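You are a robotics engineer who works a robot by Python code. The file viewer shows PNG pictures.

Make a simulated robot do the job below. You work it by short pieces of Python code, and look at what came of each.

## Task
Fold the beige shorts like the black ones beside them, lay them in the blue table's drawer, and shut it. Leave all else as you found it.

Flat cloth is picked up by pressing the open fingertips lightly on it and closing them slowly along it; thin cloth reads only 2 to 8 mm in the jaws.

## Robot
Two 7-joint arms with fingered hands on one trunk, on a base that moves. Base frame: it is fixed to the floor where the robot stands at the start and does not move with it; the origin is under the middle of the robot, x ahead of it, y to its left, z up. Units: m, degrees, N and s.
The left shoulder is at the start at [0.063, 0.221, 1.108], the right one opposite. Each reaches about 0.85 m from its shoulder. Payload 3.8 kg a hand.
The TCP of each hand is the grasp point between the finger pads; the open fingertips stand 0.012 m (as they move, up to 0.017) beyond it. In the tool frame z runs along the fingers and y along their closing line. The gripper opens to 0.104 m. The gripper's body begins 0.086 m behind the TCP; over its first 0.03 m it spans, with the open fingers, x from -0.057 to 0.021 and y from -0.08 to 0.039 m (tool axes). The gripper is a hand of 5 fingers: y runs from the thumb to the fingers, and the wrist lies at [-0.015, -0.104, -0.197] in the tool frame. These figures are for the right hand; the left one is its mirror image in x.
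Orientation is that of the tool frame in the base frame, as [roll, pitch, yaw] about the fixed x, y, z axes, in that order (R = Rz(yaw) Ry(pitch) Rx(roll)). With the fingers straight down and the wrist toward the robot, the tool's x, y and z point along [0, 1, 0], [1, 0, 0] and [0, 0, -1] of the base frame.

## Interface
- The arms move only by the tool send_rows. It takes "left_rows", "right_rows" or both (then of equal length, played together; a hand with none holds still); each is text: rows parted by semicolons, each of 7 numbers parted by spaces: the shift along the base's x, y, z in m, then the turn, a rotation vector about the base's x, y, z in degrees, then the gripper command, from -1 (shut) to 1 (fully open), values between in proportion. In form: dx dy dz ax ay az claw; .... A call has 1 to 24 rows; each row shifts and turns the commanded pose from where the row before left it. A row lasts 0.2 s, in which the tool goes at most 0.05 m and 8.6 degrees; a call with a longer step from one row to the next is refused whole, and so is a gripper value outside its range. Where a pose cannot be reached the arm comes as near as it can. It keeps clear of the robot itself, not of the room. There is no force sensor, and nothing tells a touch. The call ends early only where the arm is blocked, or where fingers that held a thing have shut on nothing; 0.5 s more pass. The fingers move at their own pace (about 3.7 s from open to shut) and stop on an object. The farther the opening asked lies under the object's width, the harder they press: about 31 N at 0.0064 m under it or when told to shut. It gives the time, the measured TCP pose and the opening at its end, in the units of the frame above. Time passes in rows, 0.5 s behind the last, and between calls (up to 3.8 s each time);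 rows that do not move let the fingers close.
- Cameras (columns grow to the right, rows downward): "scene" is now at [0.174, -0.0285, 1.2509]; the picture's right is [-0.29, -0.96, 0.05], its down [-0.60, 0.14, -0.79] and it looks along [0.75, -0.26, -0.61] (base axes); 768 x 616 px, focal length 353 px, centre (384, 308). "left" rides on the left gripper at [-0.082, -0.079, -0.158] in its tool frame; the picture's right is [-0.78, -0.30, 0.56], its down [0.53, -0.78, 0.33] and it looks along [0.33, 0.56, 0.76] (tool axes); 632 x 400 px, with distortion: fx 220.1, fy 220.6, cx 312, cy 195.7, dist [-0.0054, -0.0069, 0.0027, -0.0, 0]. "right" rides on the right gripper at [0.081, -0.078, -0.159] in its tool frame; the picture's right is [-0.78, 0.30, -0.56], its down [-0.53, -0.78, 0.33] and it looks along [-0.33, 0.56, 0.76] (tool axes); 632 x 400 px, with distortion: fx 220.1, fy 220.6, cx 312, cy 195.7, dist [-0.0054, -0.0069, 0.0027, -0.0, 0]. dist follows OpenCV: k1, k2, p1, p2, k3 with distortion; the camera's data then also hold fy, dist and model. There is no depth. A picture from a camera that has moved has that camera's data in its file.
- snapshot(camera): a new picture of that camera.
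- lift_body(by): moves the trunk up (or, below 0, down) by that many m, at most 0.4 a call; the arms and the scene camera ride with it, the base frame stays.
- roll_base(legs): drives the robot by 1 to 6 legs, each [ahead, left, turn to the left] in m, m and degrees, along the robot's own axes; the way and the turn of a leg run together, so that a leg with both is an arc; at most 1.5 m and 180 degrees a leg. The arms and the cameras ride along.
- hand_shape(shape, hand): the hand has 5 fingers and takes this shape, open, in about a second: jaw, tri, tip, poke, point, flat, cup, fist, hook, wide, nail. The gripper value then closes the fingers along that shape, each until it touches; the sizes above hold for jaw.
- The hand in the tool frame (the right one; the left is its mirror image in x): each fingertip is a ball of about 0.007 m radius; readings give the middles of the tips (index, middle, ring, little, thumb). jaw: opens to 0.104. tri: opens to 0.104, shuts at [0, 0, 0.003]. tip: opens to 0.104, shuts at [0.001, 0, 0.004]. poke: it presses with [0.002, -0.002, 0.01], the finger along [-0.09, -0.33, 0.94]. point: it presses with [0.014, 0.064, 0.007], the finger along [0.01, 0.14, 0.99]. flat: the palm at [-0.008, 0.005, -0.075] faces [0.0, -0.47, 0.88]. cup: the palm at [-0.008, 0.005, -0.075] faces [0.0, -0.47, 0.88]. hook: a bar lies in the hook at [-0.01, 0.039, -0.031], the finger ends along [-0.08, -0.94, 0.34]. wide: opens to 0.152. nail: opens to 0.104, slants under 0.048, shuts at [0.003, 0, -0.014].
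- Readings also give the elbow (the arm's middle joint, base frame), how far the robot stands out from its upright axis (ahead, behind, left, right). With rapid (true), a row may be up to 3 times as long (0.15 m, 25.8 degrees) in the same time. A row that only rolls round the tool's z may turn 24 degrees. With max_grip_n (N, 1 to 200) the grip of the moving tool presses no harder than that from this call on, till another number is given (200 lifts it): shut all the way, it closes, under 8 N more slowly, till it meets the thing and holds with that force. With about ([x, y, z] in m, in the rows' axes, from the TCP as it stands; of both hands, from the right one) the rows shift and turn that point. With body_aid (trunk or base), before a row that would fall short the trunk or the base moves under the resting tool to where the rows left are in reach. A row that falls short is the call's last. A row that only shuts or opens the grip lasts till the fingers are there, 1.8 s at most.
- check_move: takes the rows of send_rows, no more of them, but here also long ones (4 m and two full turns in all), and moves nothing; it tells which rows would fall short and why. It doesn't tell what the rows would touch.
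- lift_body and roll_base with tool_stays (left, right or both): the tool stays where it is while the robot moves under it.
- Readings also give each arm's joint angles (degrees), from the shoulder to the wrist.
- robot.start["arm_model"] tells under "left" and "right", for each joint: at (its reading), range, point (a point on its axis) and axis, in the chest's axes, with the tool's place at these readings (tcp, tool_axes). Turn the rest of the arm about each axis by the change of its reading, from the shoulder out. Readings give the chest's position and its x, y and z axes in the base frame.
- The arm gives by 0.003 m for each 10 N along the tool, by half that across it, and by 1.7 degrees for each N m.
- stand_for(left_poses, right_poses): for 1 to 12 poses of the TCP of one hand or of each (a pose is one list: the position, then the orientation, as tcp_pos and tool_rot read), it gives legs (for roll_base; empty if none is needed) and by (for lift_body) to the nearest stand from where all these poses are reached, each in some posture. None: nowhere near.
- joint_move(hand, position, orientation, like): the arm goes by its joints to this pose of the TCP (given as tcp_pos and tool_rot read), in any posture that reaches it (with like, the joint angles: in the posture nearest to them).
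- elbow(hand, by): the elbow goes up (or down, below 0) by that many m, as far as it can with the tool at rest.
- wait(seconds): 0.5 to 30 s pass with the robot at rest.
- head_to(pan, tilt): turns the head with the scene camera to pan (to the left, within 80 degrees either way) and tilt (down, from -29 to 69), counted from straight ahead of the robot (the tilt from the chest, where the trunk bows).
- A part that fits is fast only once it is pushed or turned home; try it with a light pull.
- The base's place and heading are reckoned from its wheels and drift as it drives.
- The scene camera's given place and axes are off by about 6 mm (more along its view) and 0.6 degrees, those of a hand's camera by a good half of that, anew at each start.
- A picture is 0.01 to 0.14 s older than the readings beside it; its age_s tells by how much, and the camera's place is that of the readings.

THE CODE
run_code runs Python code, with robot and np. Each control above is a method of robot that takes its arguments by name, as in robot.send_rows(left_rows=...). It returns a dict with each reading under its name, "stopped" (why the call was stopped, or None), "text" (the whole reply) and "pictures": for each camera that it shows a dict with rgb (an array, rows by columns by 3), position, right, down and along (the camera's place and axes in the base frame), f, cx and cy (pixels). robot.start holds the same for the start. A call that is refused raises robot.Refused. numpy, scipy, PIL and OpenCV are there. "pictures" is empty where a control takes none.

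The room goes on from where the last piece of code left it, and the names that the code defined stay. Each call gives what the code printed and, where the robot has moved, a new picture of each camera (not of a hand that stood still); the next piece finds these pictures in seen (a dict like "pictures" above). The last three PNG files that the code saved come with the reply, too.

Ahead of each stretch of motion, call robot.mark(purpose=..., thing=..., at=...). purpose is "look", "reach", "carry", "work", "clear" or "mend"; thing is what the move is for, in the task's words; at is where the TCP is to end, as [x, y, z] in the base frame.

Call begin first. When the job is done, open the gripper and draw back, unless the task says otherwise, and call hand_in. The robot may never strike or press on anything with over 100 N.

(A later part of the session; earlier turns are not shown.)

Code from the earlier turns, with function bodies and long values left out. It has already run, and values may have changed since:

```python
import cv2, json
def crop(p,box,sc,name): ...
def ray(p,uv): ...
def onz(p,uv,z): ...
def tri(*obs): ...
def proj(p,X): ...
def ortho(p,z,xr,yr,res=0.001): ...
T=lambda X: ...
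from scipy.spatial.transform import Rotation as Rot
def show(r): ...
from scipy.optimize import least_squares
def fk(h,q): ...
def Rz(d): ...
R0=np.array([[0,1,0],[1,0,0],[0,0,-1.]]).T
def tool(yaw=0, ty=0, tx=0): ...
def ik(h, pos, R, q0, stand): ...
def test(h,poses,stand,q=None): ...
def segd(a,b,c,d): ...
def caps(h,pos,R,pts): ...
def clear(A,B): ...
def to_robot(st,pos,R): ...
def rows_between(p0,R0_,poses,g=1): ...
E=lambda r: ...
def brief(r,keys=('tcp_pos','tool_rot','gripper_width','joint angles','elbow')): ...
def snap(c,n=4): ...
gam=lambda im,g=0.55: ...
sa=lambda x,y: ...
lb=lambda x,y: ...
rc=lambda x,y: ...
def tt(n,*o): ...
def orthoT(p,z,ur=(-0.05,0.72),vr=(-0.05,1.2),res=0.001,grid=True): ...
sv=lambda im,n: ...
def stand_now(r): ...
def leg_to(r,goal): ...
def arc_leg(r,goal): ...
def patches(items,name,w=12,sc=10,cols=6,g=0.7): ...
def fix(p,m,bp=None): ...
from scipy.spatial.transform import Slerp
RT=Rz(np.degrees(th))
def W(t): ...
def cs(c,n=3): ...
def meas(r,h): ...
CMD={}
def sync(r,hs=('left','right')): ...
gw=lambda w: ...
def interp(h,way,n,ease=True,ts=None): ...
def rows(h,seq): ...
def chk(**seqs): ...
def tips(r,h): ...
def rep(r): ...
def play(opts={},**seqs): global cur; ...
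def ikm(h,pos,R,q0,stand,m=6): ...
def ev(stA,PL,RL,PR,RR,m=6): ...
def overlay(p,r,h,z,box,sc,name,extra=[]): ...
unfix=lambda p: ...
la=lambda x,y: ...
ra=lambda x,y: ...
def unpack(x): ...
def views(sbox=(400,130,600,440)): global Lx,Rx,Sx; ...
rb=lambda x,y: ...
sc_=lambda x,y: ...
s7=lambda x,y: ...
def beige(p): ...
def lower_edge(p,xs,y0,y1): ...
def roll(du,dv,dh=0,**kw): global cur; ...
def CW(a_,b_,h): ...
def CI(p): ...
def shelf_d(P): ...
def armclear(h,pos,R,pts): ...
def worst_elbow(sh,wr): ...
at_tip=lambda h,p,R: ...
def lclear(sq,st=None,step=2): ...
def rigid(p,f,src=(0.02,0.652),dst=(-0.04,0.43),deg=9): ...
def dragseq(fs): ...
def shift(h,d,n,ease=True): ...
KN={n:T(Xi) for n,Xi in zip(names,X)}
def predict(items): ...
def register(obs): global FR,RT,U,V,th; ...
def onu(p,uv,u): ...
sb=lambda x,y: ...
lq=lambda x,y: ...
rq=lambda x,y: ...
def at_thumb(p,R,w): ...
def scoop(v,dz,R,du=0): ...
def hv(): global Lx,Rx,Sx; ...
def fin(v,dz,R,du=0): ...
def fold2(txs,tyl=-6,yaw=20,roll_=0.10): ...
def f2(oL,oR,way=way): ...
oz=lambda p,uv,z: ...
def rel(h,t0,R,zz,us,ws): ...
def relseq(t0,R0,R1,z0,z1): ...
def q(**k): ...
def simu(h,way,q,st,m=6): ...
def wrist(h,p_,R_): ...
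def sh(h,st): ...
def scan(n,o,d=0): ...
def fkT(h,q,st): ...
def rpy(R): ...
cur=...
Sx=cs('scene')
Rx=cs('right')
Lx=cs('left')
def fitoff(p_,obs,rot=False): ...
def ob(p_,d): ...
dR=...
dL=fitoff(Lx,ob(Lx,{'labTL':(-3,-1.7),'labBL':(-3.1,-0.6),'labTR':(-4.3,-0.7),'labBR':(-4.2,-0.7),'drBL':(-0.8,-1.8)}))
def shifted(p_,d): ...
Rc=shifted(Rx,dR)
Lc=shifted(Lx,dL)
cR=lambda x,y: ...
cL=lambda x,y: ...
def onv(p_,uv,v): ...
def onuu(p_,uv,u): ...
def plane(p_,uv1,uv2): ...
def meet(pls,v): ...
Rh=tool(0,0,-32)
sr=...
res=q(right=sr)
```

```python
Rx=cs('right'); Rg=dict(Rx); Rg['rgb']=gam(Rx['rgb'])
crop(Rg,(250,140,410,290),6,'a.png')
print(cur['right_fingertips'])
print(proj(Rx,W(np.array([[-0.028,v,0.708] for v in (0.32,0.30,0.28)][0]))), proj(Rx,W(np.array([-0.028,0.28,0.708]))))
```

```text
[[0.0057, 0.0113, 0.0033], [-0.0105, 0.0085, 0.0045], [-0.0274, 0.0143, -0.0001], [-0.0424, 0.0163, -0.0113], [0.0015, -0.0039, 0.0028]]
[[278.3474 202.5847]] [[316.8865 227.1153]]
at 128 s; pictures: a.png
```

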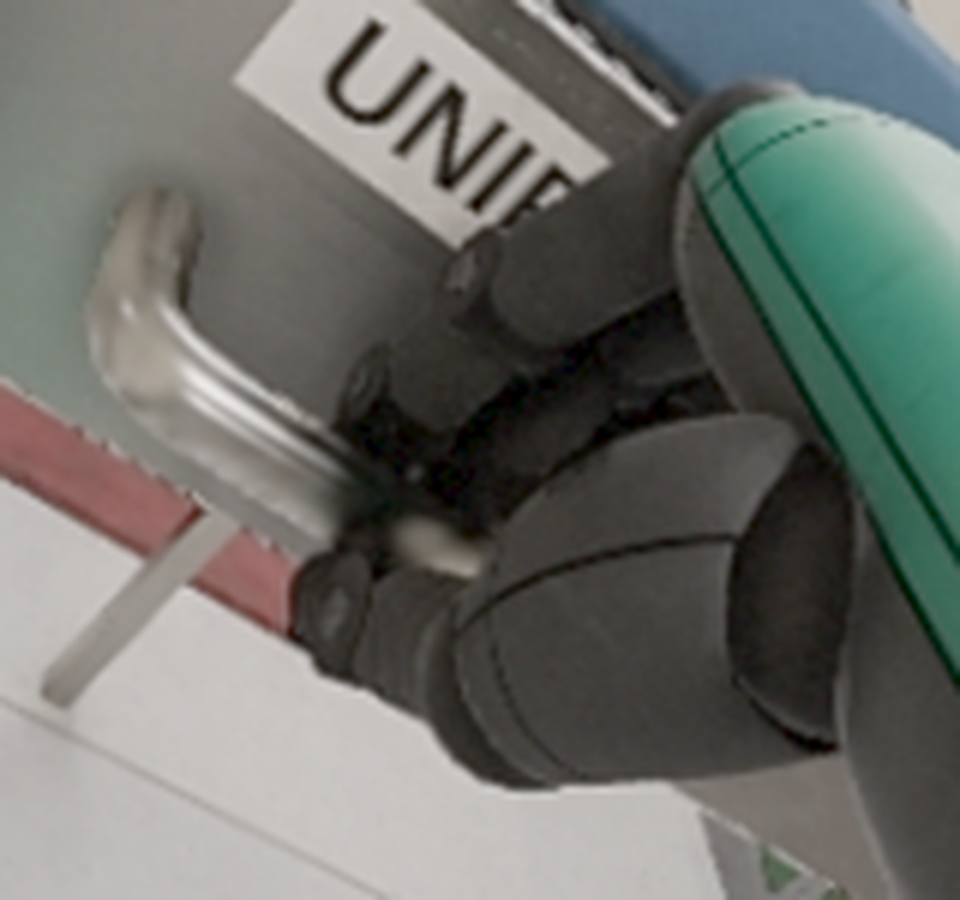

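```python
bar0=CMD['right'][0]-0.0125*Rh[:,2]; print(bar0)
def hp(d,tx):
    R=tool(0,0,tx); return (bar0+[-d,0,0]+0.0125*R[:,2],R,-1.0)
ds=[0.004,0.012,0.025,0.043,0.065,0.09,0.115,0.14,0.163,0.184,0.202,0.214,0.22]
sr=[hp(d,-32+d/0.22*9) for d in ds]
res=q(right=sr);print(res)
if res==['every row is in reach']:
    robot.mark(purpose="work", thing="blue table's drawer", at=W(sr[-1][0]).tolist())
    r=play(right=sr)
    print(r['right_fingertips'])
```

```text
[-0.0306  0.278   0.7076]
['every row is in reach']
t 130.8 stopped None stand [ -0.73    0.467 -10.172] chest z 1.1161
left [-0.1221  0.6598  0.8375] err mm [ 2.9 -0.2 -2.5] rot [-0.   0.2 -0.1] w 0.0693 elbow [-0.522  0.942  1.055] [54.4, 80.3, -82.5, 114.7, 117.5, 42.8, -39.2]
right [-0.2431  0.2781  0.6908] err mm [ 2.7  0.1 -5.3] rot [-0.5  0.3  0.4] w 0.0011 elbow [-0.718  0.131  0.836] [5.9, 24.5, -29.9, 111.7, -14.6, -42.3, 38.6]
[[0.0074, 0.0084, 0.0029], [-0.0103, 0.0042, 0.0029], [-0.0269, 0.0102, -0.0015], [-0.0423, 0.017, -0.0122], [0.001, -0.0002, 0.0012]]
at 131 s; pictures: scene, right
```

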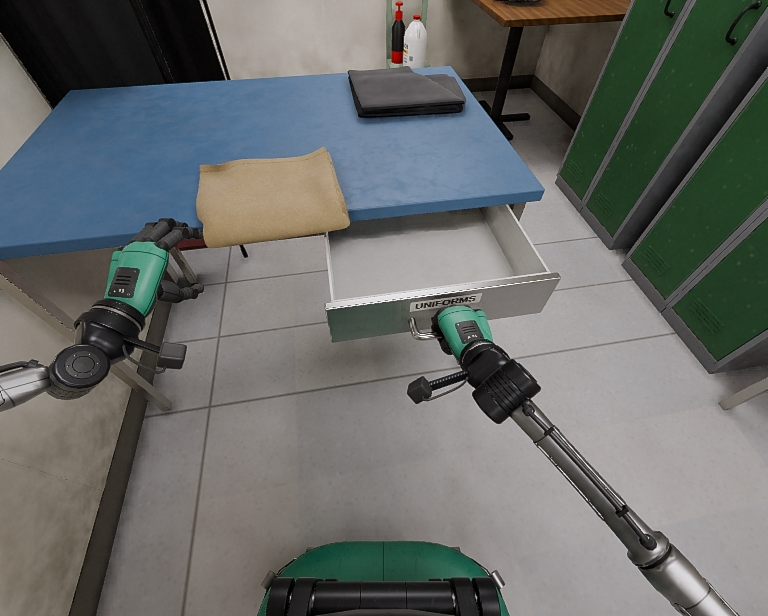

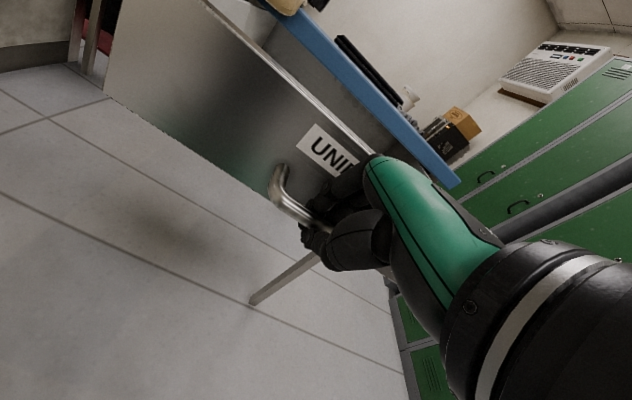

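```python
Sx=cs('scene'); Rx=cs('right'); Lx=cs('left')
crop(Sx,(300,180,580,360),4,'a.png')
Rg=dict(Rx); Rg['rgb']=gam(Rx['rgb']); crop(Rg,(180,0,480,220),4,'b.png')
Lg=dict(Lx); Lg['rgb']=gam(Lx['rgb']); crop(Lg,(330,60,632,300),4,'c.png')
```

```text
at 131 s; pictures: a.png, b.png, c.png
```

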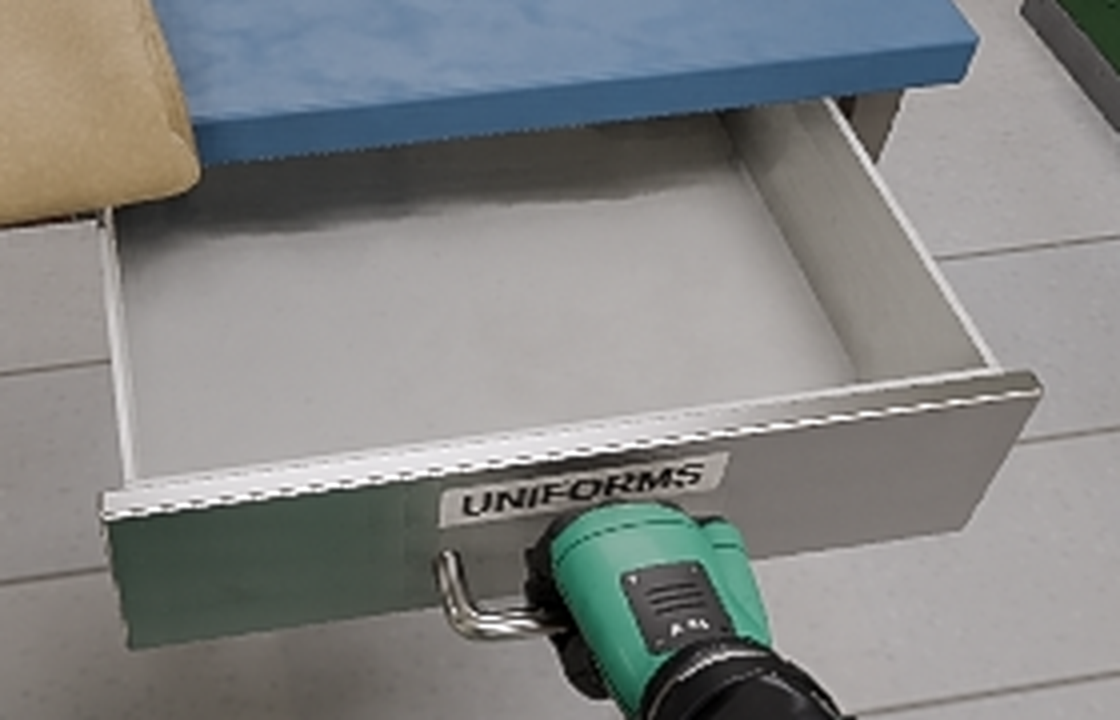

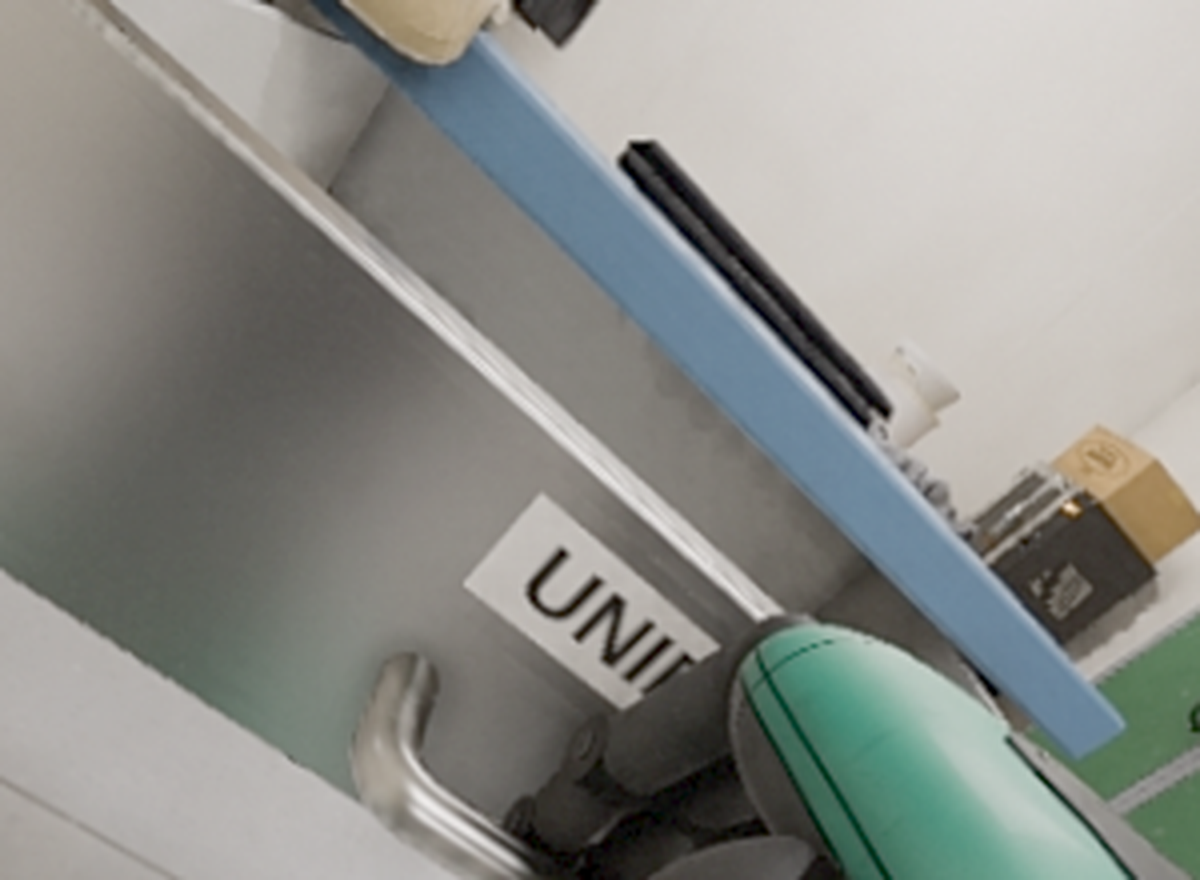

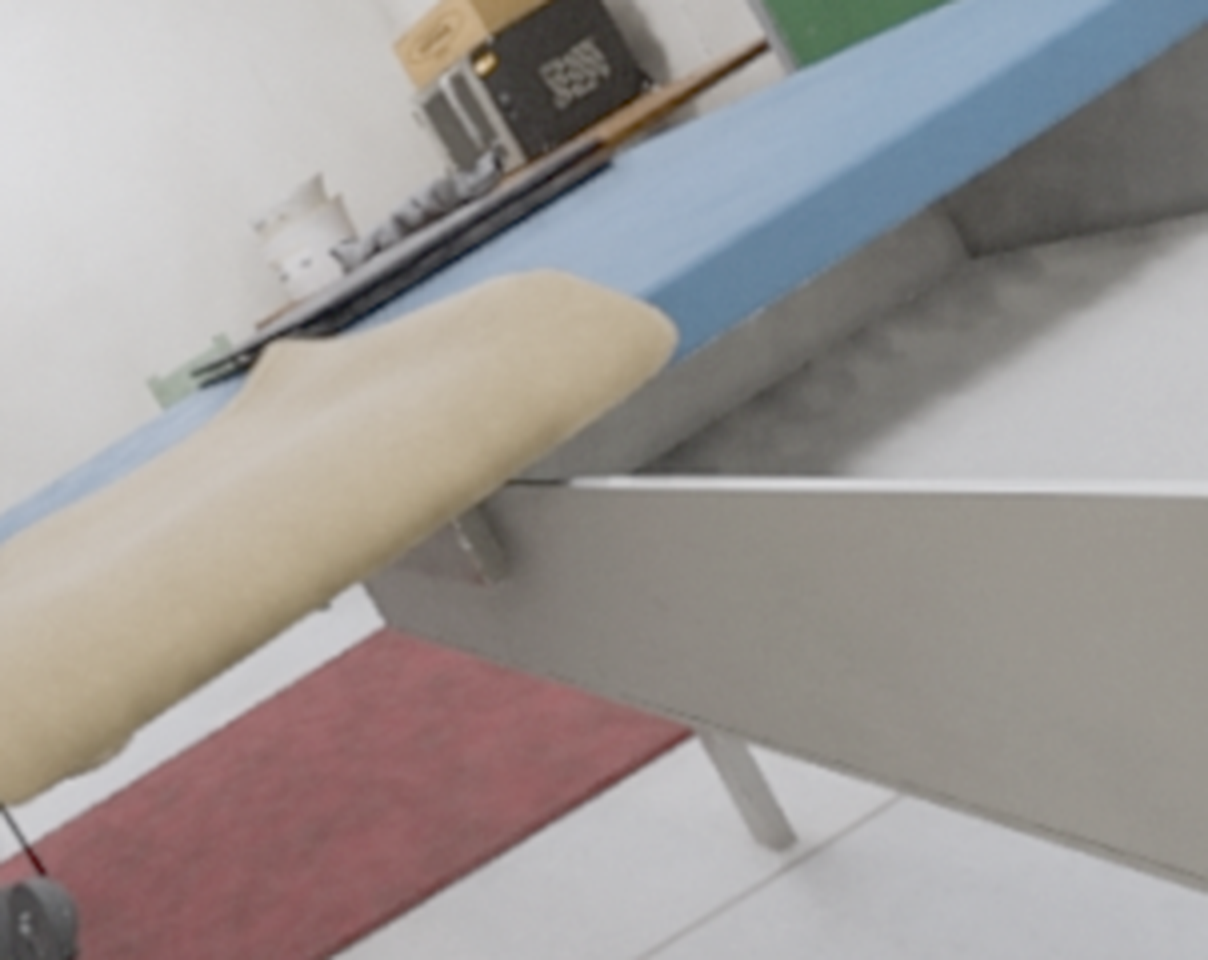

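```python
Lc=shifted(Lx,dL); Rc=shifted(Rx,dR)
cS=lambda x,y:(300+x/4,180+y/4); cL=lambda x,y:(330+x/4,60+y/4); cR=lambda x,y:(180+x/4,y/4)
print('label',onuu(Sx,cS(442,494),-0.2), oz(Sx,cS(442,494),0.7605), oz(Sx,cS(730,452),0.762))
print('front top corners',oz(Sx,cS(102,519),0.771),oz(Sx,cS(1042,390),0.771),oz(Sx,cS(104,494),0.771),oz(Sx,cS(1030,370),0.771))
print('wall top L',oz(Sx,cS(104,225),0.762),oz(Sx,cS(130,482),0.762),'R',oz(Sx,cS(832,105),0.762),oz(Sx,cS(992,365),0.762))
print('L cam side wall top',onv(Lc,cL(600,485),0.455),onv(Lc,cL(1200,492),0.455))
print('side bottom back',onv(Lc,cL(386,626),0.456),'side bottom',onv(Lc,cL(1200,888),0.456),'rail end',onv(Lc,cL(487,585),0.466))
def lineT(p_,uv1,uv2): return plane(p_,uv1,uv2)
n1,d1=plane(Lc,cL(975,257),cL(1200,211)); n2,d2=plane(Sx,cS(740,165),cS(856,372))
for u in (-0.05,0.05):
    A=np.array([[n1[1],n1[2]],[n2[1],n2[2]]]); print('floor right edge (v,z)',np.linalg.solve(A,[d1-n1[0]*u,d2-n2[0]*u]).round(4))
print('back right floor corner',[oz(Lc,cL(973,257),z) for z in (0.672,0.678)])
print('back floor edge',[oz(Lc,cL(640,468),z) for z in (0.672,0.678)])
print('back left corner',onv(Rc,cR(355,140),0.447))
```

```text
label [-0.2    0.323  0.749] [-0.209  0.326  0.76 ] [-0.209  0.197  0.762]
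front top corners [-0.205  0.47   0.771] [-0.206  0.053  0.771] [-0.192  0.468  0.771] [-0.193  0.052  0.771]
wall top L [-0.014  0.455  0.762] [-0.181  0.457  0.762] R [0.016 0.058 0.762] [-0.18   0.06   0.762]
L cam side wall top [-0.029  0.455  0.765] [-0.169  0.455  0.765]
side bottom back [0.189 0.456 0.67 ] side bottom [-0.143  0.456  0.667] rail end [0.045 0.466 0.724]
floor right edge (v,z) [0.0702 0.6808]
floor right edge (v,z) [0.0709 0.6807]
back right floor corner [array([0.192, 0.047, 0.672]), array([0.178, 0.064, 0.678])]
back floor edge [array([0.187, 0.285, 0.672]), array([0.173, 0.295, 0.678])]
back left corner [0.162 0.447 0.735]
at 131 s; pictures: none, as the robot has not moved
```

```python
bar0[2]-=0.003
def pull(d0,d1,n):
    sr=[hp(d,-23+(d-0.22)/0.1*5) for d in np.linspace(d0,d1,n+1)[1:]]
    r=play(right=sr); e=(meas(r,'right')[0]-sr[-1][0])*1000
    print('tips',r['right_fingertips'][:2],r['right_fingertips'][4]); return r,e
r,e=pull(0.22,0.27,4)
d=0.27
while r['stopped'] is None and e[0]<5 and r['right_fingertips'][0][1]<0.014 and d<0.305:
    r,e=pull(d,d+0.02,2); d+=0.02
print(d,e)
```

```text
t 132.0 stopped None stand [ -0.73    0.467 -10.272] chest z 1.1159
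left [-0.1226  0.6596  0.8377] err mm [ 2.4 -0.4 -2.3] rot [-0.   0.2 -0.1] w 0.0693 elbow [-0.522  0.942  1.055] [54.4, 80.2, -82.5, 114.6, 117.5, 42.8, -39.2]
right [-0.2935  0.2784  0.6903] err mm [ 2.7  0.4 -2.6] rot [-0.3 -0.1  0.4] w 0.001 elbow [-0.757  0.118  0.846] [-2.1, 28.3, -29.0, 119.8, -16.2, -44.4, 40.5]
tips [[0.0074, 0.0084, 0.0029], [-0.0103, 0.0042, 0.0029]] [0.0008, 0.0005, 0.0013]
t 132.9 stopped None stand [ -0.73    0.467 -10.172] chest z 1.1159
left [-0.1224  0.6598  0.8376] err mm [ 2.6 -0.2 -2.4] rot [-0.   0.2 -0.1] w 0.0693 elbow [-0.522  0.942  1.055] [54.4, 80.2, -82.5, 114.7, 117.5, 42.8, -39.2]
right [-0.3134  0.2783  0.69  ] err mm [ 3.1  0.3 -2.8] rot [-0.3  0.3  0.4] w 0.0006 elbow [-0.772  0.115  0.851] [-5.3, 29.8, -28.4, 123.0, -16.3, -45.5, 40.6]
tips [[0.005, 0.0082, 0.0027], [-0.0103, 0.0042, 0.0029]] [0.0008, 0.0005, 0.0013]
t 133.7 stopped None stand [ -0.73    0.467 -10.172] chest z 1.1159
left [-0.1223  0.6597  0.8377] err mm [ 2.7 -0.3 -2.3] rot [-0.   0.2 -0.1] w 0.0693 elbow [-0.522  0.942  1.055] [54.4, 80.2, -82.5, 114.7, 117.5, 42.8, -39.2]
right [-0.3334  0.2777  0.6902] err mm [ 3.2 -0.3 -2.5] rot [-0.5 -0.   0.3] w 0.0005 elbow [-0.789  0.112  0.857] [-9.2, 30.8, -27.6, 125.9, -17.6, -46.0, 41.2]
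tips [[0.0073, 0.0076, 0.0033], [-0.0103, 0.0042, 0.0029]] [0.0007, 0.0003, 0.0015]
0.31000000000000005 [ 3.2168 -0.3448 -2.5466]
at 134 s; pictures: scene, right
```

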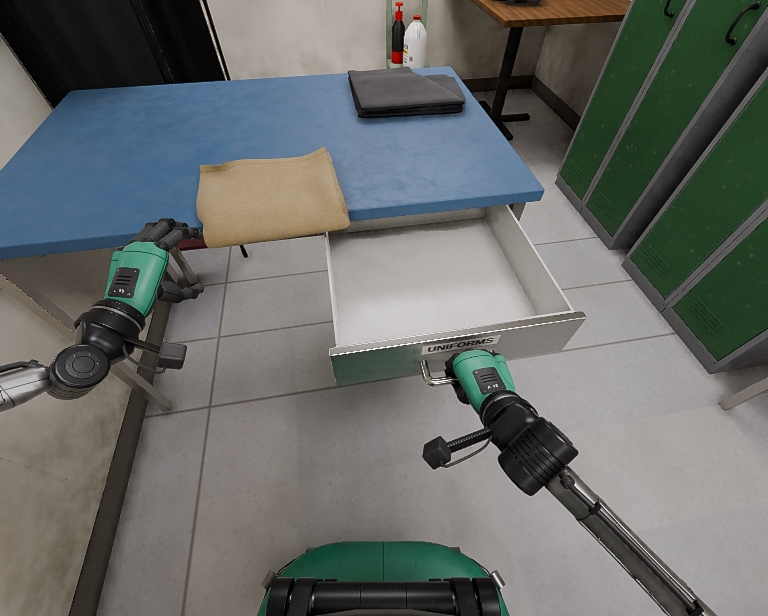

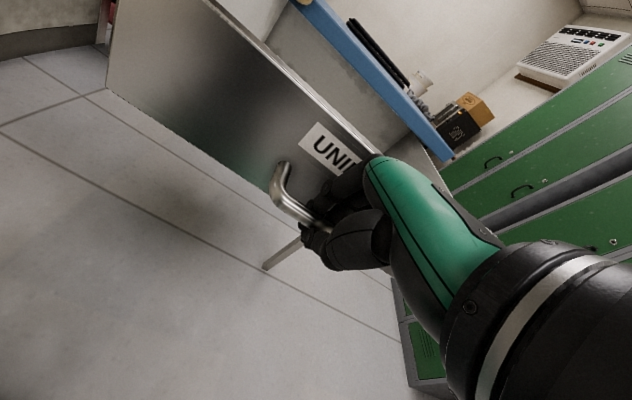

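```python
print(CMD['right'][0].round(4),d)
r,e=pull(0.31,0.33,3); print(e)
Sx=cs('scene'); crop(Sx,(300,180,620,420),3,'a.png')
```

```text
[-0.3367  0.278   0.6927] 0.31000000000000005
t 134.8 stopped None stand [ -0.73    0.467 -10.172] chest z 1.1168
left [-0.1223  0.6598  0.8378] err mm [ 2.7 -0.2 -2.2] rot [-0.   0.2 -0.1] w 0.0693 elbow [-0.522  0.942  1.055] [54.3, 80.1, -82.5, 114.5, 117.4, 42.8, -39.1]
right [-0.3536  0.2777  0.6903] err mm [ 3.3 -0.3 -2.4] rot [-0.2  0.2  0.4] w 0.0003 elbow [-0.803  0.106  0.867] [-12.4, 32.8, -27.3, 128.5, -18.2, -46.4, 42.5]
tips [[0.0073, 0.0076, 0.0033], [-0.0103, 0.0042, 0.0029]] [0.0007, 0.0003, 0.0015]
[ 3.2684 -0.2994 -2.3791]
at 135 s; pictures: scene, right, a.png
```

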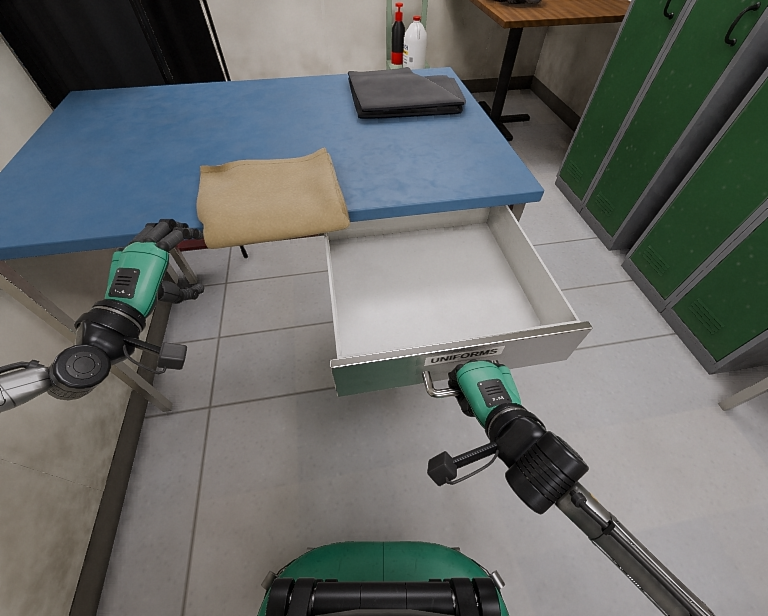

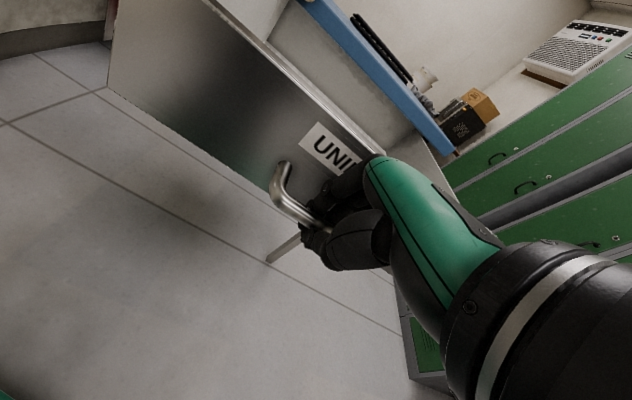

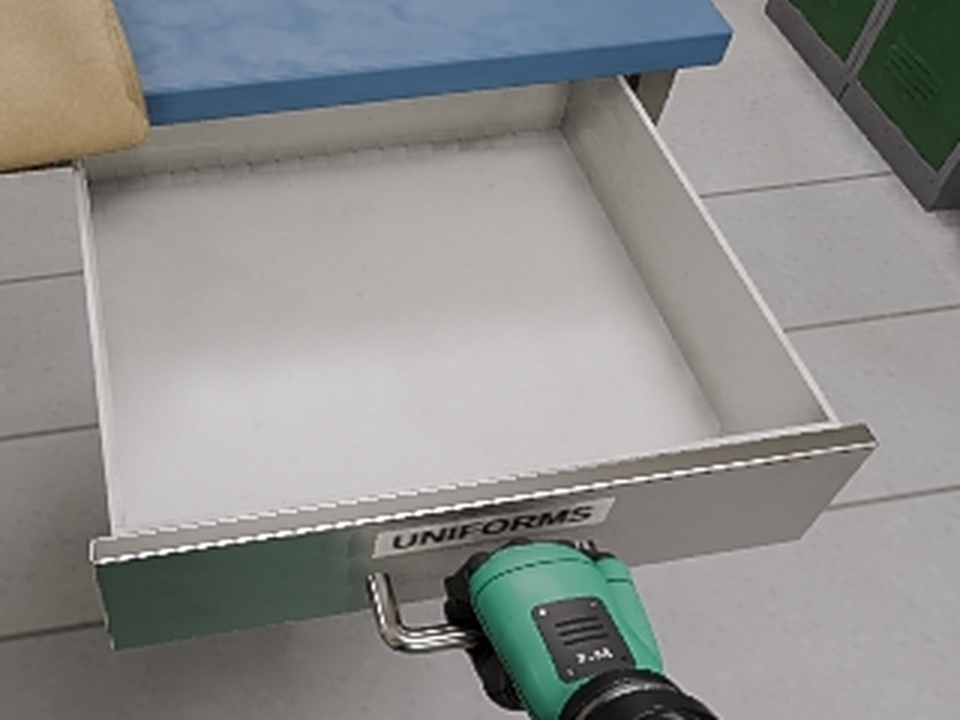

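```python
vR,vL=0.505,0.648
def TR(tx,yaw=18,ty=4): return tool(yaw,ty,tx)
def TL(tx,yaw=18,ty=4): return tool(-yaw,-ty,tx)
def thumbpose(u,v,z,R,w): return (at_thumb([u,v,z],R,max(w,0.008)),R,gw(w))
def coarse(yawR=18,yawL=18,ty=4,txs=-54):
    R_=lambda tx:TR(tx,yawR,ty); L_=lambda tx:TL(tx,yawL,ty)
    sr=[(np.array([-0.36,0.278,0.735]),tool(0,0,-16),gw(0.03)),(np.array([-0.348,0.29,0.80]),tool(3,0,-2),gw(0.04)),(np.array([-0.27,0.37,0.85]),tool(10,2,-18),gw(0.07)),
        thumbpose(-0.10,vR-0.005,0.80,R_(-50),0.104),thumbpose(-0.06,vR,0.762,R_(txs),0.104),thumbpose(0.0,vR,0.757,R_(txs),0.104),thumbpose(-0.008,vR,0.812,R_(-60),0.0)]
    l0=CMD['left']
    sl=[l0,l0,l0,thumbpose(-0.10,vL,0.78,L_(-54),0.104),thumbpose(-0.06,vL,0.76,L_(-58),0.104),thumbpose(0.002,vL,0.755,L_(-58),0.104),thumbpose(-0.006,vL,0.814,L_(-60),0.0)]
    pR,pL=sr[-1][0],sl[-1][0]
    for u,dv,z,tx in [(-0.02,0,0.92,-45),(-0.05,-0.02,1.04,-30),(-0.2,-0.2,1.04,-25),(-0.27,-0.29,0.98,-22),(-0.275,-0.29,0.90,-22),(-0.18,-0.29,0.83,-25),(-0.07,-0.29,0.728,-30),(-0.04,-0.29,0.735,-32)]:
        sr.append((np.array([u,pR[1]+dv,z]),R_(tx),-1.0)); sl.append((np.array([u,pL[1]+dv,z]),L_(tx),-1.0))
    return sl,sr
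sl,sr=coarse()
print(sl[6][0],sr[6][0])
chk(left=sl,right=sr)
```

```text
[-0.0023  0.6477  0.8263] [-0.0043  0.5053  0.8243]
left 15 max step 0.234 15.0
right 15 max step 0.248 32.6
right hand would fall short: row 6 (row 6: the arm is stretched; short by 0.004 m and 0.0 degrees; another posture of the arm reaches the last pose; with body_aid the robot looks for a place from which the rows are in reach)
left fingertips at the last pose, as now bent (base frame): [[0.678, -0.191, 0.753], [0.687, -0.176, 0.752], [0.694, -0.161, 0.754], [0.696, -0.145, 0.762], [0.618, -0.149, 0.708]]
right fingertips at the last pose, as now bent (base frame): [[0.619, -0.297, 0.737], [0.617, -0.315, 0.734], [0.622, -0.331, 0.74], [0.622, -0.348, 0.752], [0.612, -0.303, 0.734]]
at 135 s; pictures: scene
```

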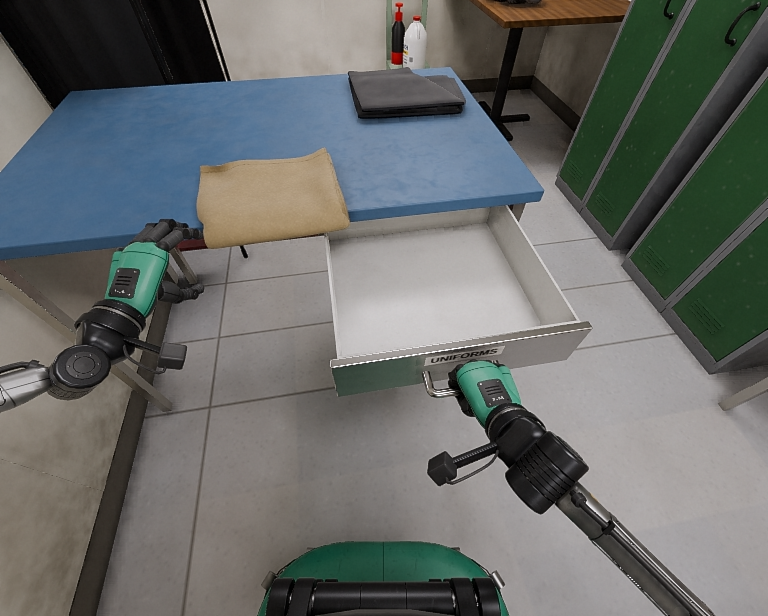

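```python
def TT(tx,lean): return R0@Rot.from_euler('x',tx,degrees=True).as_matrix()@Rot.from_euler('y',lean,degrees=True).as_matrix()
print(TT(-55,22).round(2), wrist('right',[0,0,0],TT(-55,22)).round(3), wrist('left',[0,0,0],TT(-60,-22)).round(3))
Rc0=CMD['right'][1]
a=[(np.array([u,0.278,z]),Rc0,gw(w)) for u,z,w in [(-0.356,0.6925,0.012),(-0.3565,0.6925,0.02),(-0.3575,0.6925,0.028),(-0.3585,0.693,0.028),(-0.359,0.696,0.028)]]
keep=CMD['right']; CMD['right']=a[-1]
b=interp('right',[((-0.36,0.278,0.735),TT(-16,0),gw(0.028)),((-0.352,0.286,0.80),TT(-4,2),gw(0.028)),((-0.27,0.37,0.86),TT(-20,13),gw(0.075)),
   thumbpose(-0.125,0.492,0.81,TT(-48,22),0.104),thumbpose(-0.095,vR,0.765,TT(-55,22),0.104)],19,ts=[0.12,0.29,0.52,0.84,1.0])
CMD['right']=keep
sr=a+b
sl=[CMD['left']]*14+interp('left',[thumbpose(-0.095,vL,0.763,TT(-60,-22),0.104)],10)
for x in sr: print(x[0].round(3),round(float(x[2]),2))
res=q(left=sl,right=sr); print(res); print(rows('right',sr)[1],rows('left',sl)[1])
```

```text
[[-0.31  0.57  0.76]
 [ 0.93  0.    0.37]
 [ 0.21  0.82 -0.53]] [-0.205 -0.088  0.016] [-0.205  0.088 -0.002]
[-0.356  0.278  0.692] -0.77
[-0.356  0.278  0.692] -0.62
[-0.358  0.278  0.692] -0.46
[-0.358  0.278  0.693] -0.46
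[-0.359  0.278  0.696] -0.46
[-0.36   0.278  0.707] -0.46
[-0.36   0.278  0.72 ] -0.46
[-0.36   0.278  0.734] -0.46
[-0.359  0.279  0.752] -0.46
[-0.357  0.281  0.773] -0.46
[-0.353  0.285  0.794] -0.46
[-0.345  0.294  0.815] -0.29
[-0.324  0.317  0.837] -0.04
[-0.294  0.347  0.855] 0.23
[-0.263  0.375  0.86 ] 0.47
[-0.224  0.404  0.86 ] 0.58
[-0.179  0.434  0.859] 0.7
[-0.138  0.46   0.859] 0.8
[-0.106  0.479  0.858] 0.9
[-0.088  0.49   0.857] 0.99
[-0.077  0.496  0.852] 1.0
[-0.07   0.5    0.842] 1.0
[-0.065  0.503  0.829] 1.0
[-0.063  0.504  0.816] 1.0
['every row is in reach']
[np.float64(0.053932644647478344), np.float64(6.197826759327182)] [np.float64(0.008102362362495858), np.float64(1.5221186206364814)]
at 135 s; pictures: scene
```

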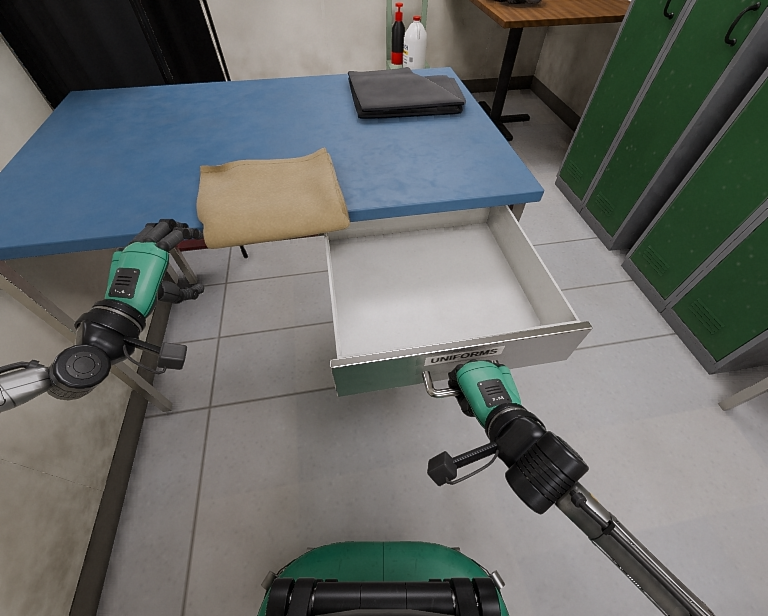

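```python
keep=CMD['right']; CMD['right']=a[-1]
b=interp('right',[((-0.36,0.278,0.735),TT(-16,0),gw(0.028)),((-0.352,0.286,0.80),TT(-4,2),gw(0.028)),((-0.27,0.37,0.86),TT(-20,13),gw(0.075)),
   thumbpose(-0.125,0.492,0.81,TT(-47,22),0.104),thumbpose(-0.095,vR,0.767,TT(-53,22),0.104)],19,ts=[0.11,0.27,0.50,0.86,1.0])
CMD['right']=keep
sr=a+b
mx=rows('right',sr)[1]; print(mx)
res=q(left=sl,right=sr); print(res)
if res==['every row is in reach'] and mx[0]<0.05:
    robot.mark(purpose="reach", thing="beige shorts", at=W(np.array([-0.004,0.505,0.824])).tolist())
    r=play(left=sl,right=sr)
```

```text
[np.float64(0.04703856736655285), np.float64(5.6921559619093385)]
['every row is in reach']
t 142.1 stopped None stand [ -0.73    0.467 -10.272] chest z 1.1161
left [-0.0658  0.6489  0.8159] err mm [ 1.4 -0.3 -0.9] rot [0.1 0.2 0.1] w 0.1016 elbow [-0.482  0.905  1.004] [53.4, 65.8, -82.1, 94.6, 102.4, 48.8, -19.7]
right [-0.0605  0.5036  0.8161] err mm [ 0.3 -0.3 -0.9] rot [ 0.1 -0.   0.2] w 0.0978 elbow [-0.492  0.187  0.91 ] [56.5, 8.1, -74.7, 69.3, -61.3, -32.8, 123.0]
at 142 s; pictures: scene, right, left
```

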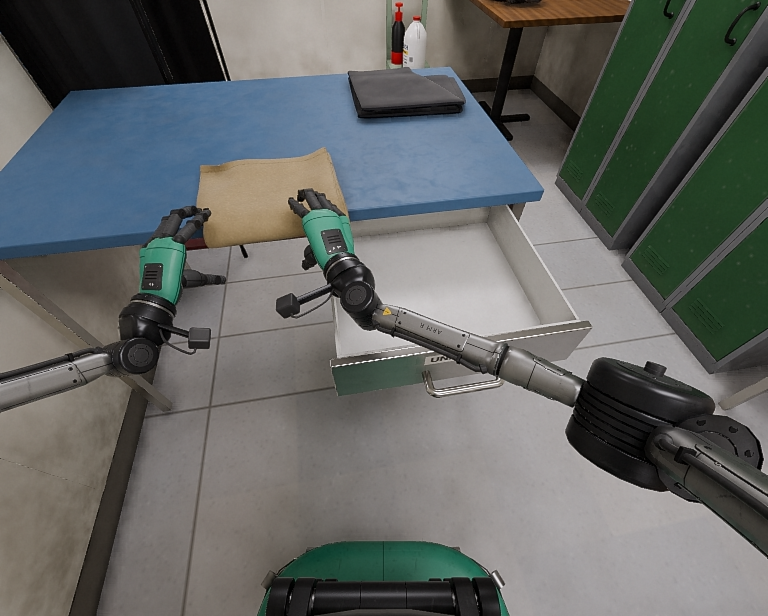

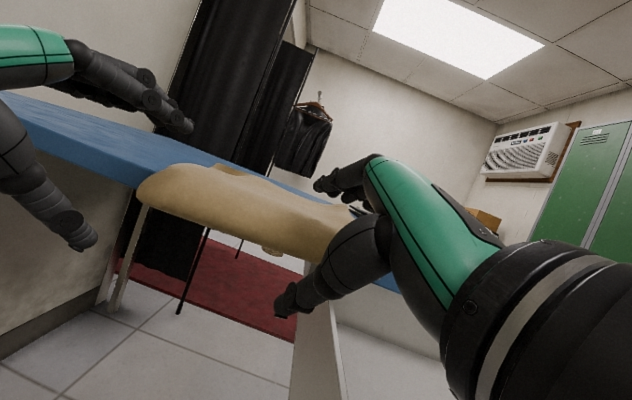

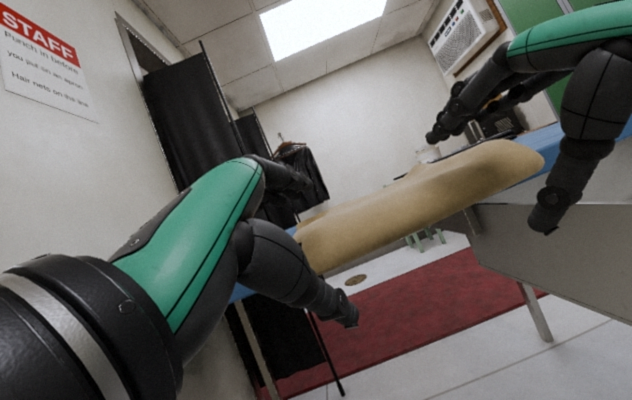

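```python
Sx=cs('scene'); Rx=cs('right'); Lx=cs('left')
def over(p_,pts,box,sc,name,g=True):
    im=gam(p_['rgb']) if g else p_['rgb']
    x0,y0,x1,y1=box
    t=cv2.resize(im[y0:y1,x0:x1],None,fx=sc,fy=sc,interpolation=cv2.INTER_CUBIC).copy()
    for X,c in pts:
        uv=proj(p_,W(np.array(X,float)))[0]
        if np.all(np.abs(uv)<3000): cv2.circle(t,(int((uv[0]-x0+0.5)*sc),int((uv[1]-y0+0.5)*sc)),2,c,-1)
    sv(t,name)
vs=np.arange(0.2,0.95,0.01)
pts=[((0.005,v,0.803),(255,0,0)) for v in vs]+[((0.005,v,0.774),(255,255,0)) for v in vs]+[((u,0.457,0.765),(0,255,0)) for u in np.arange(-0.2,0.05,0.01)]
over(Rx,pts,(0,80,420,400),3,'a.png'); over(Lx,pts,(220,90,632,350),3,'b.png')
print(T(np.array(Rx['position'])),T(np.array(Lx['position'])))
print(tips(cur,'right'),tips(cur,'left'))
```

```text
[-0.2553  0.5201  0.8609] [-0.2533  0.6357  0.8398]
[[-0.027   0.5104  0.8581]
 [-0.0194  0.4944  0.8586]
 [-0.0159  0.4788  0.8582]
 [-0.0284  0.4567  0.8597]
 [-0.0947  0.5052  0.7685]] [[-0.0365  0.6416  0.8655]
 [-0.0295  0.6574  0.8636]
 [-0.0267  0.674   0.8625]
 [-0.0375  0.6946  0.8639]
 [-0.0939  0.6482  0.7635]]
at 145 s; pictures: a.png, b.png
```

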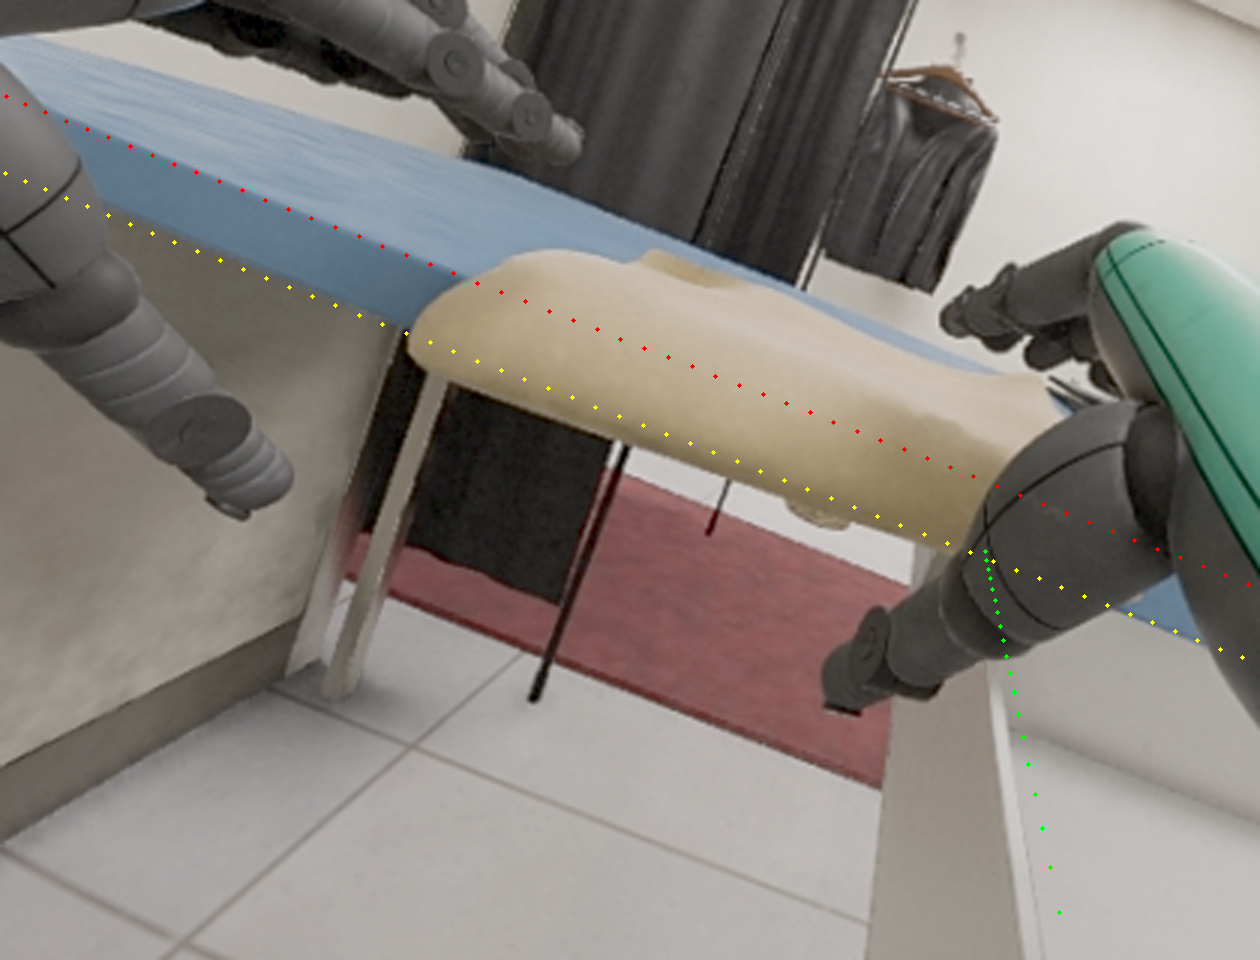

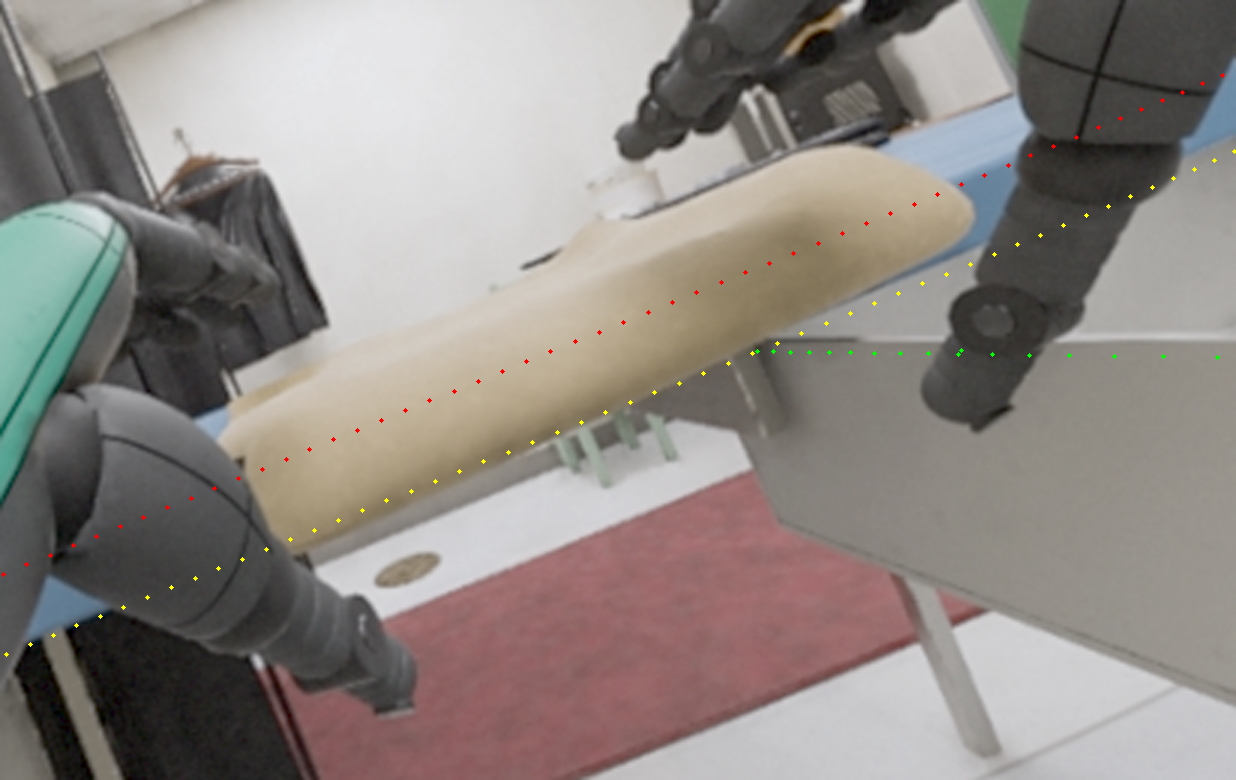

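```python
def scoop2(h,v,du,dz,tx0,tx1,lean,u0=-0.095):
    path=[(-0.075,0.762),(-0.052,0.756),(-0.03,0.753),(-0.013,0.754),(-0.004,0.760),(-0.004,0.769),(-0.005,0.778),(-0.006,0.786),(-0.007,0.793),(-0.008,0.798),(-0.008,0.801)]
    if u0>-0.08: path=path[1:]
    n0=len(path)-7
    ws=[0.104]*n0+list(np.maximum(0.104-0.0056*np.arange(1,21),0))
    path+=[(-0.008,0.801+0.011*min(1,k/11)) for k in range(1,len(ws)-len(path)+1)]
    out=[]
    for i,((u,z),w) in enumerate(zip(path,ws)):
        Rp=CMD[h][1]
        if i<3:
            R=Slerp([0,1],Rot.from_matrix([Rp,TT(tx0,lean)]))((i+1)/3).as_matrix()
        else: R=TT(tx0+(tx1-tx0)*min(1,max(0,(i-n0)/6)),lean)
        out.append((at_thumb([u+du,v,z+dz],R,max(w,0.012)),R,gw(w)))
    return out
sr=scoop2('right',vR,0.002,0.002,-57,-60,22); sl=scoop2('left',vL,0.003,0.004,-65,-60,-22)
print(len(sr)); print(q(left=sl,right=sr))
st=tuple(stand_now(cur))
for s_ in (st,(st[0]+0.03,st[1],st[2])):
    print([round(float(np.linalg.norm(wrist('right',x[0],x[1])-sh('right',s_))),3) for x in sr[::2]])
```

```text
24
['right hand would fall short: row 5 (row 5: joint 7 at its end (1 is at the shoulder); short by 0.006 m and 0.0 degrees; another posture of the arm reaches the last pose; with body_aid the robot looks for a place from which the rows are in reach)']
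[0.567, 0.609, 0.628, 0.619, 0.611, 0.607, 0.606, 0.605, 0.604, 0.603, 0.602, 0.601]
[0.543, 0.585, 0.603, 0.594, 0.586, 0.582, 0.581, 0.58, 0.579, 0.578, 0.577, 0.577]
at 147 s; pictures: scene
```

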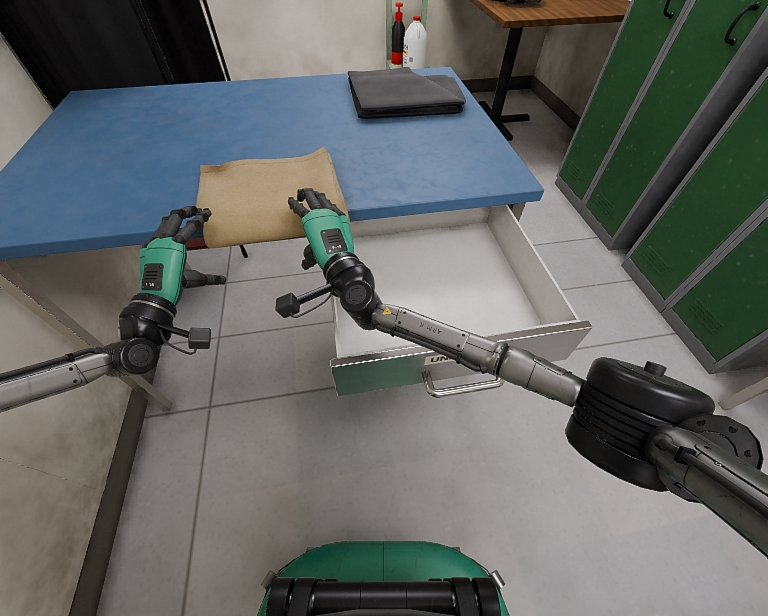

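```python
def carry_coarse(pR,pL,lean=22):
    sl,sr=[],[]
    for u,dv,z,tx in [(-0.02,0,0.92,-45),(-0.05,-0.02,1.04,-28),(-0.2,-0.2,1.04,-18),(-0.27,-0.29,0.98,-12),(-0.28,-0.29,0.90,-12),(-0.19,-0.29,0.83,-20),(-0.085,-0.29,0.728,-28),(-0.045,-0.29,0.735,-32)]:
        sr.append((np.array([u,pR[1]+dv,z]),TT(tx,lean),-1.0)); sl.append((np.array([u,pL[1]+dv,z]),TT(tx,-lean),-1.0))
    return sl,sr
def shift(sq,du,dv=0): return [(p_-np.array([du,dv,0]),R_,g_) for p_,R_,g_ in sq]
cl,cr=carry_coarse(sr[-1][0],sl[-1][0])
idx=[1,2,3,4,6,9,14,23]
for du in (0.03,0.04,0.055):
    print(du,q(left=shift([sl[i] for i in idx]+cl,du),right=shift([sr[i] for i in idx]+cr,du)))
    qq=np.array(cur['right_joint angles'])
    simu('right',[(x[0],x[1]) for x in [sr[i] for i in (4,9,23)]+cr],qq,(st[0]+du,st[1],st[2]),m=3) if du==0.04 else 0
```

```text
0.03 ['every row is in reach']
0.04 ['every row is in reach']
[0.03 0.5  0.81] e 0.000 0.0 [ 64.  -2. -82.  46. -78. -33. 149.] elb [-0.43  0.24  0.94] wr [-0.18  0.42  0.82] cam [-0.16  0.52  0.84]
[0.01 0.5  0.84] e 0.000 0.0 [ 63.   3. -80.  57. -73. -35. 140.] elb [-0.43  0.21  0.94] wr [-0.19  0.42  0.84] cam [-0.18  0.52  0.86]
[-0.    0.5   0.83] e 0.000 0.0 [ 62.   4. -81.  59. -74. -37. 140.] elb [-0.44  0.21  0.93] wr [-0.21  0.42  0.83] cam [-0.19  0.52  0.85]
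[-0.02  0.5   0.92] e 0.000 0.0 [ 81.  14. -89.  84. -16. -43. 108.] elb [-0.41  0.15  1.01] wr [-0.22  0.42  0.97] cam [-0.2   0.52  0.99]
[-0.05  0.48  1.04] e 0.000 0.0 [ 99.  19. -82.  93.  34. -53.  81.] elb [-0.4   0.12  1.1 ] wr [-0.23  0.4   1.15] cam [-0.2   0.5   1.16]
[-0.2   0.3   1.04] e 0.000 0.0 [100.  64. -77. 129.  60. -54.  70.] elb [-0.56 -0.03  1.11] wr [-0.35  0.22  1.18] cam [-0.33  0.32  1.18]
[-0.27  0.21  0.98] e 0.000 0.0 [ 96.  89. -80. 137.  74. -43.  52.] elb [-0.68 -0.05  1.11] wr [-0.41  0.13  1.13] cam [-0.38  0.23  1.14]
[-0.28  0.21  0.9 ] e 0.000 0.0 [ 88.  90. -89. 138.  56. -33.  59.] elb [-0.69 -0.05  1.1 ] wr [-0.42  0.13  1.05] cam [-0.39  0.23  1.06]
[-0.19  0.21  0.83] e 0.000 0.0 [ 70.  72. -83. 119.  26. -22.  76.] elb [-0.61 -0.04  1.05] wr [-0.35  0.13  0.96] cam [-0.32  0.23  0.97]
[-0.08  0.21  0.73] e 0.000 0.0 [ 51.  46. -66.  83.  10.  -7.  71.] elb [-0.55  0.02  0.95] wr [-0.26  0.13  0.84] cam [-0.24  0.23  0.85]
[-0.04  0.21  0.74] e 0.000 0.0 [ 53.  40. -64.  74.   8.  -2.  70.] elb [-0.53  0.04  0.94] wr [-0.23  0.13  0.83] cam [-0.21  0.23  0.84]
0.055 ['every row is in reach']
at 149 s; pictures: scene
```

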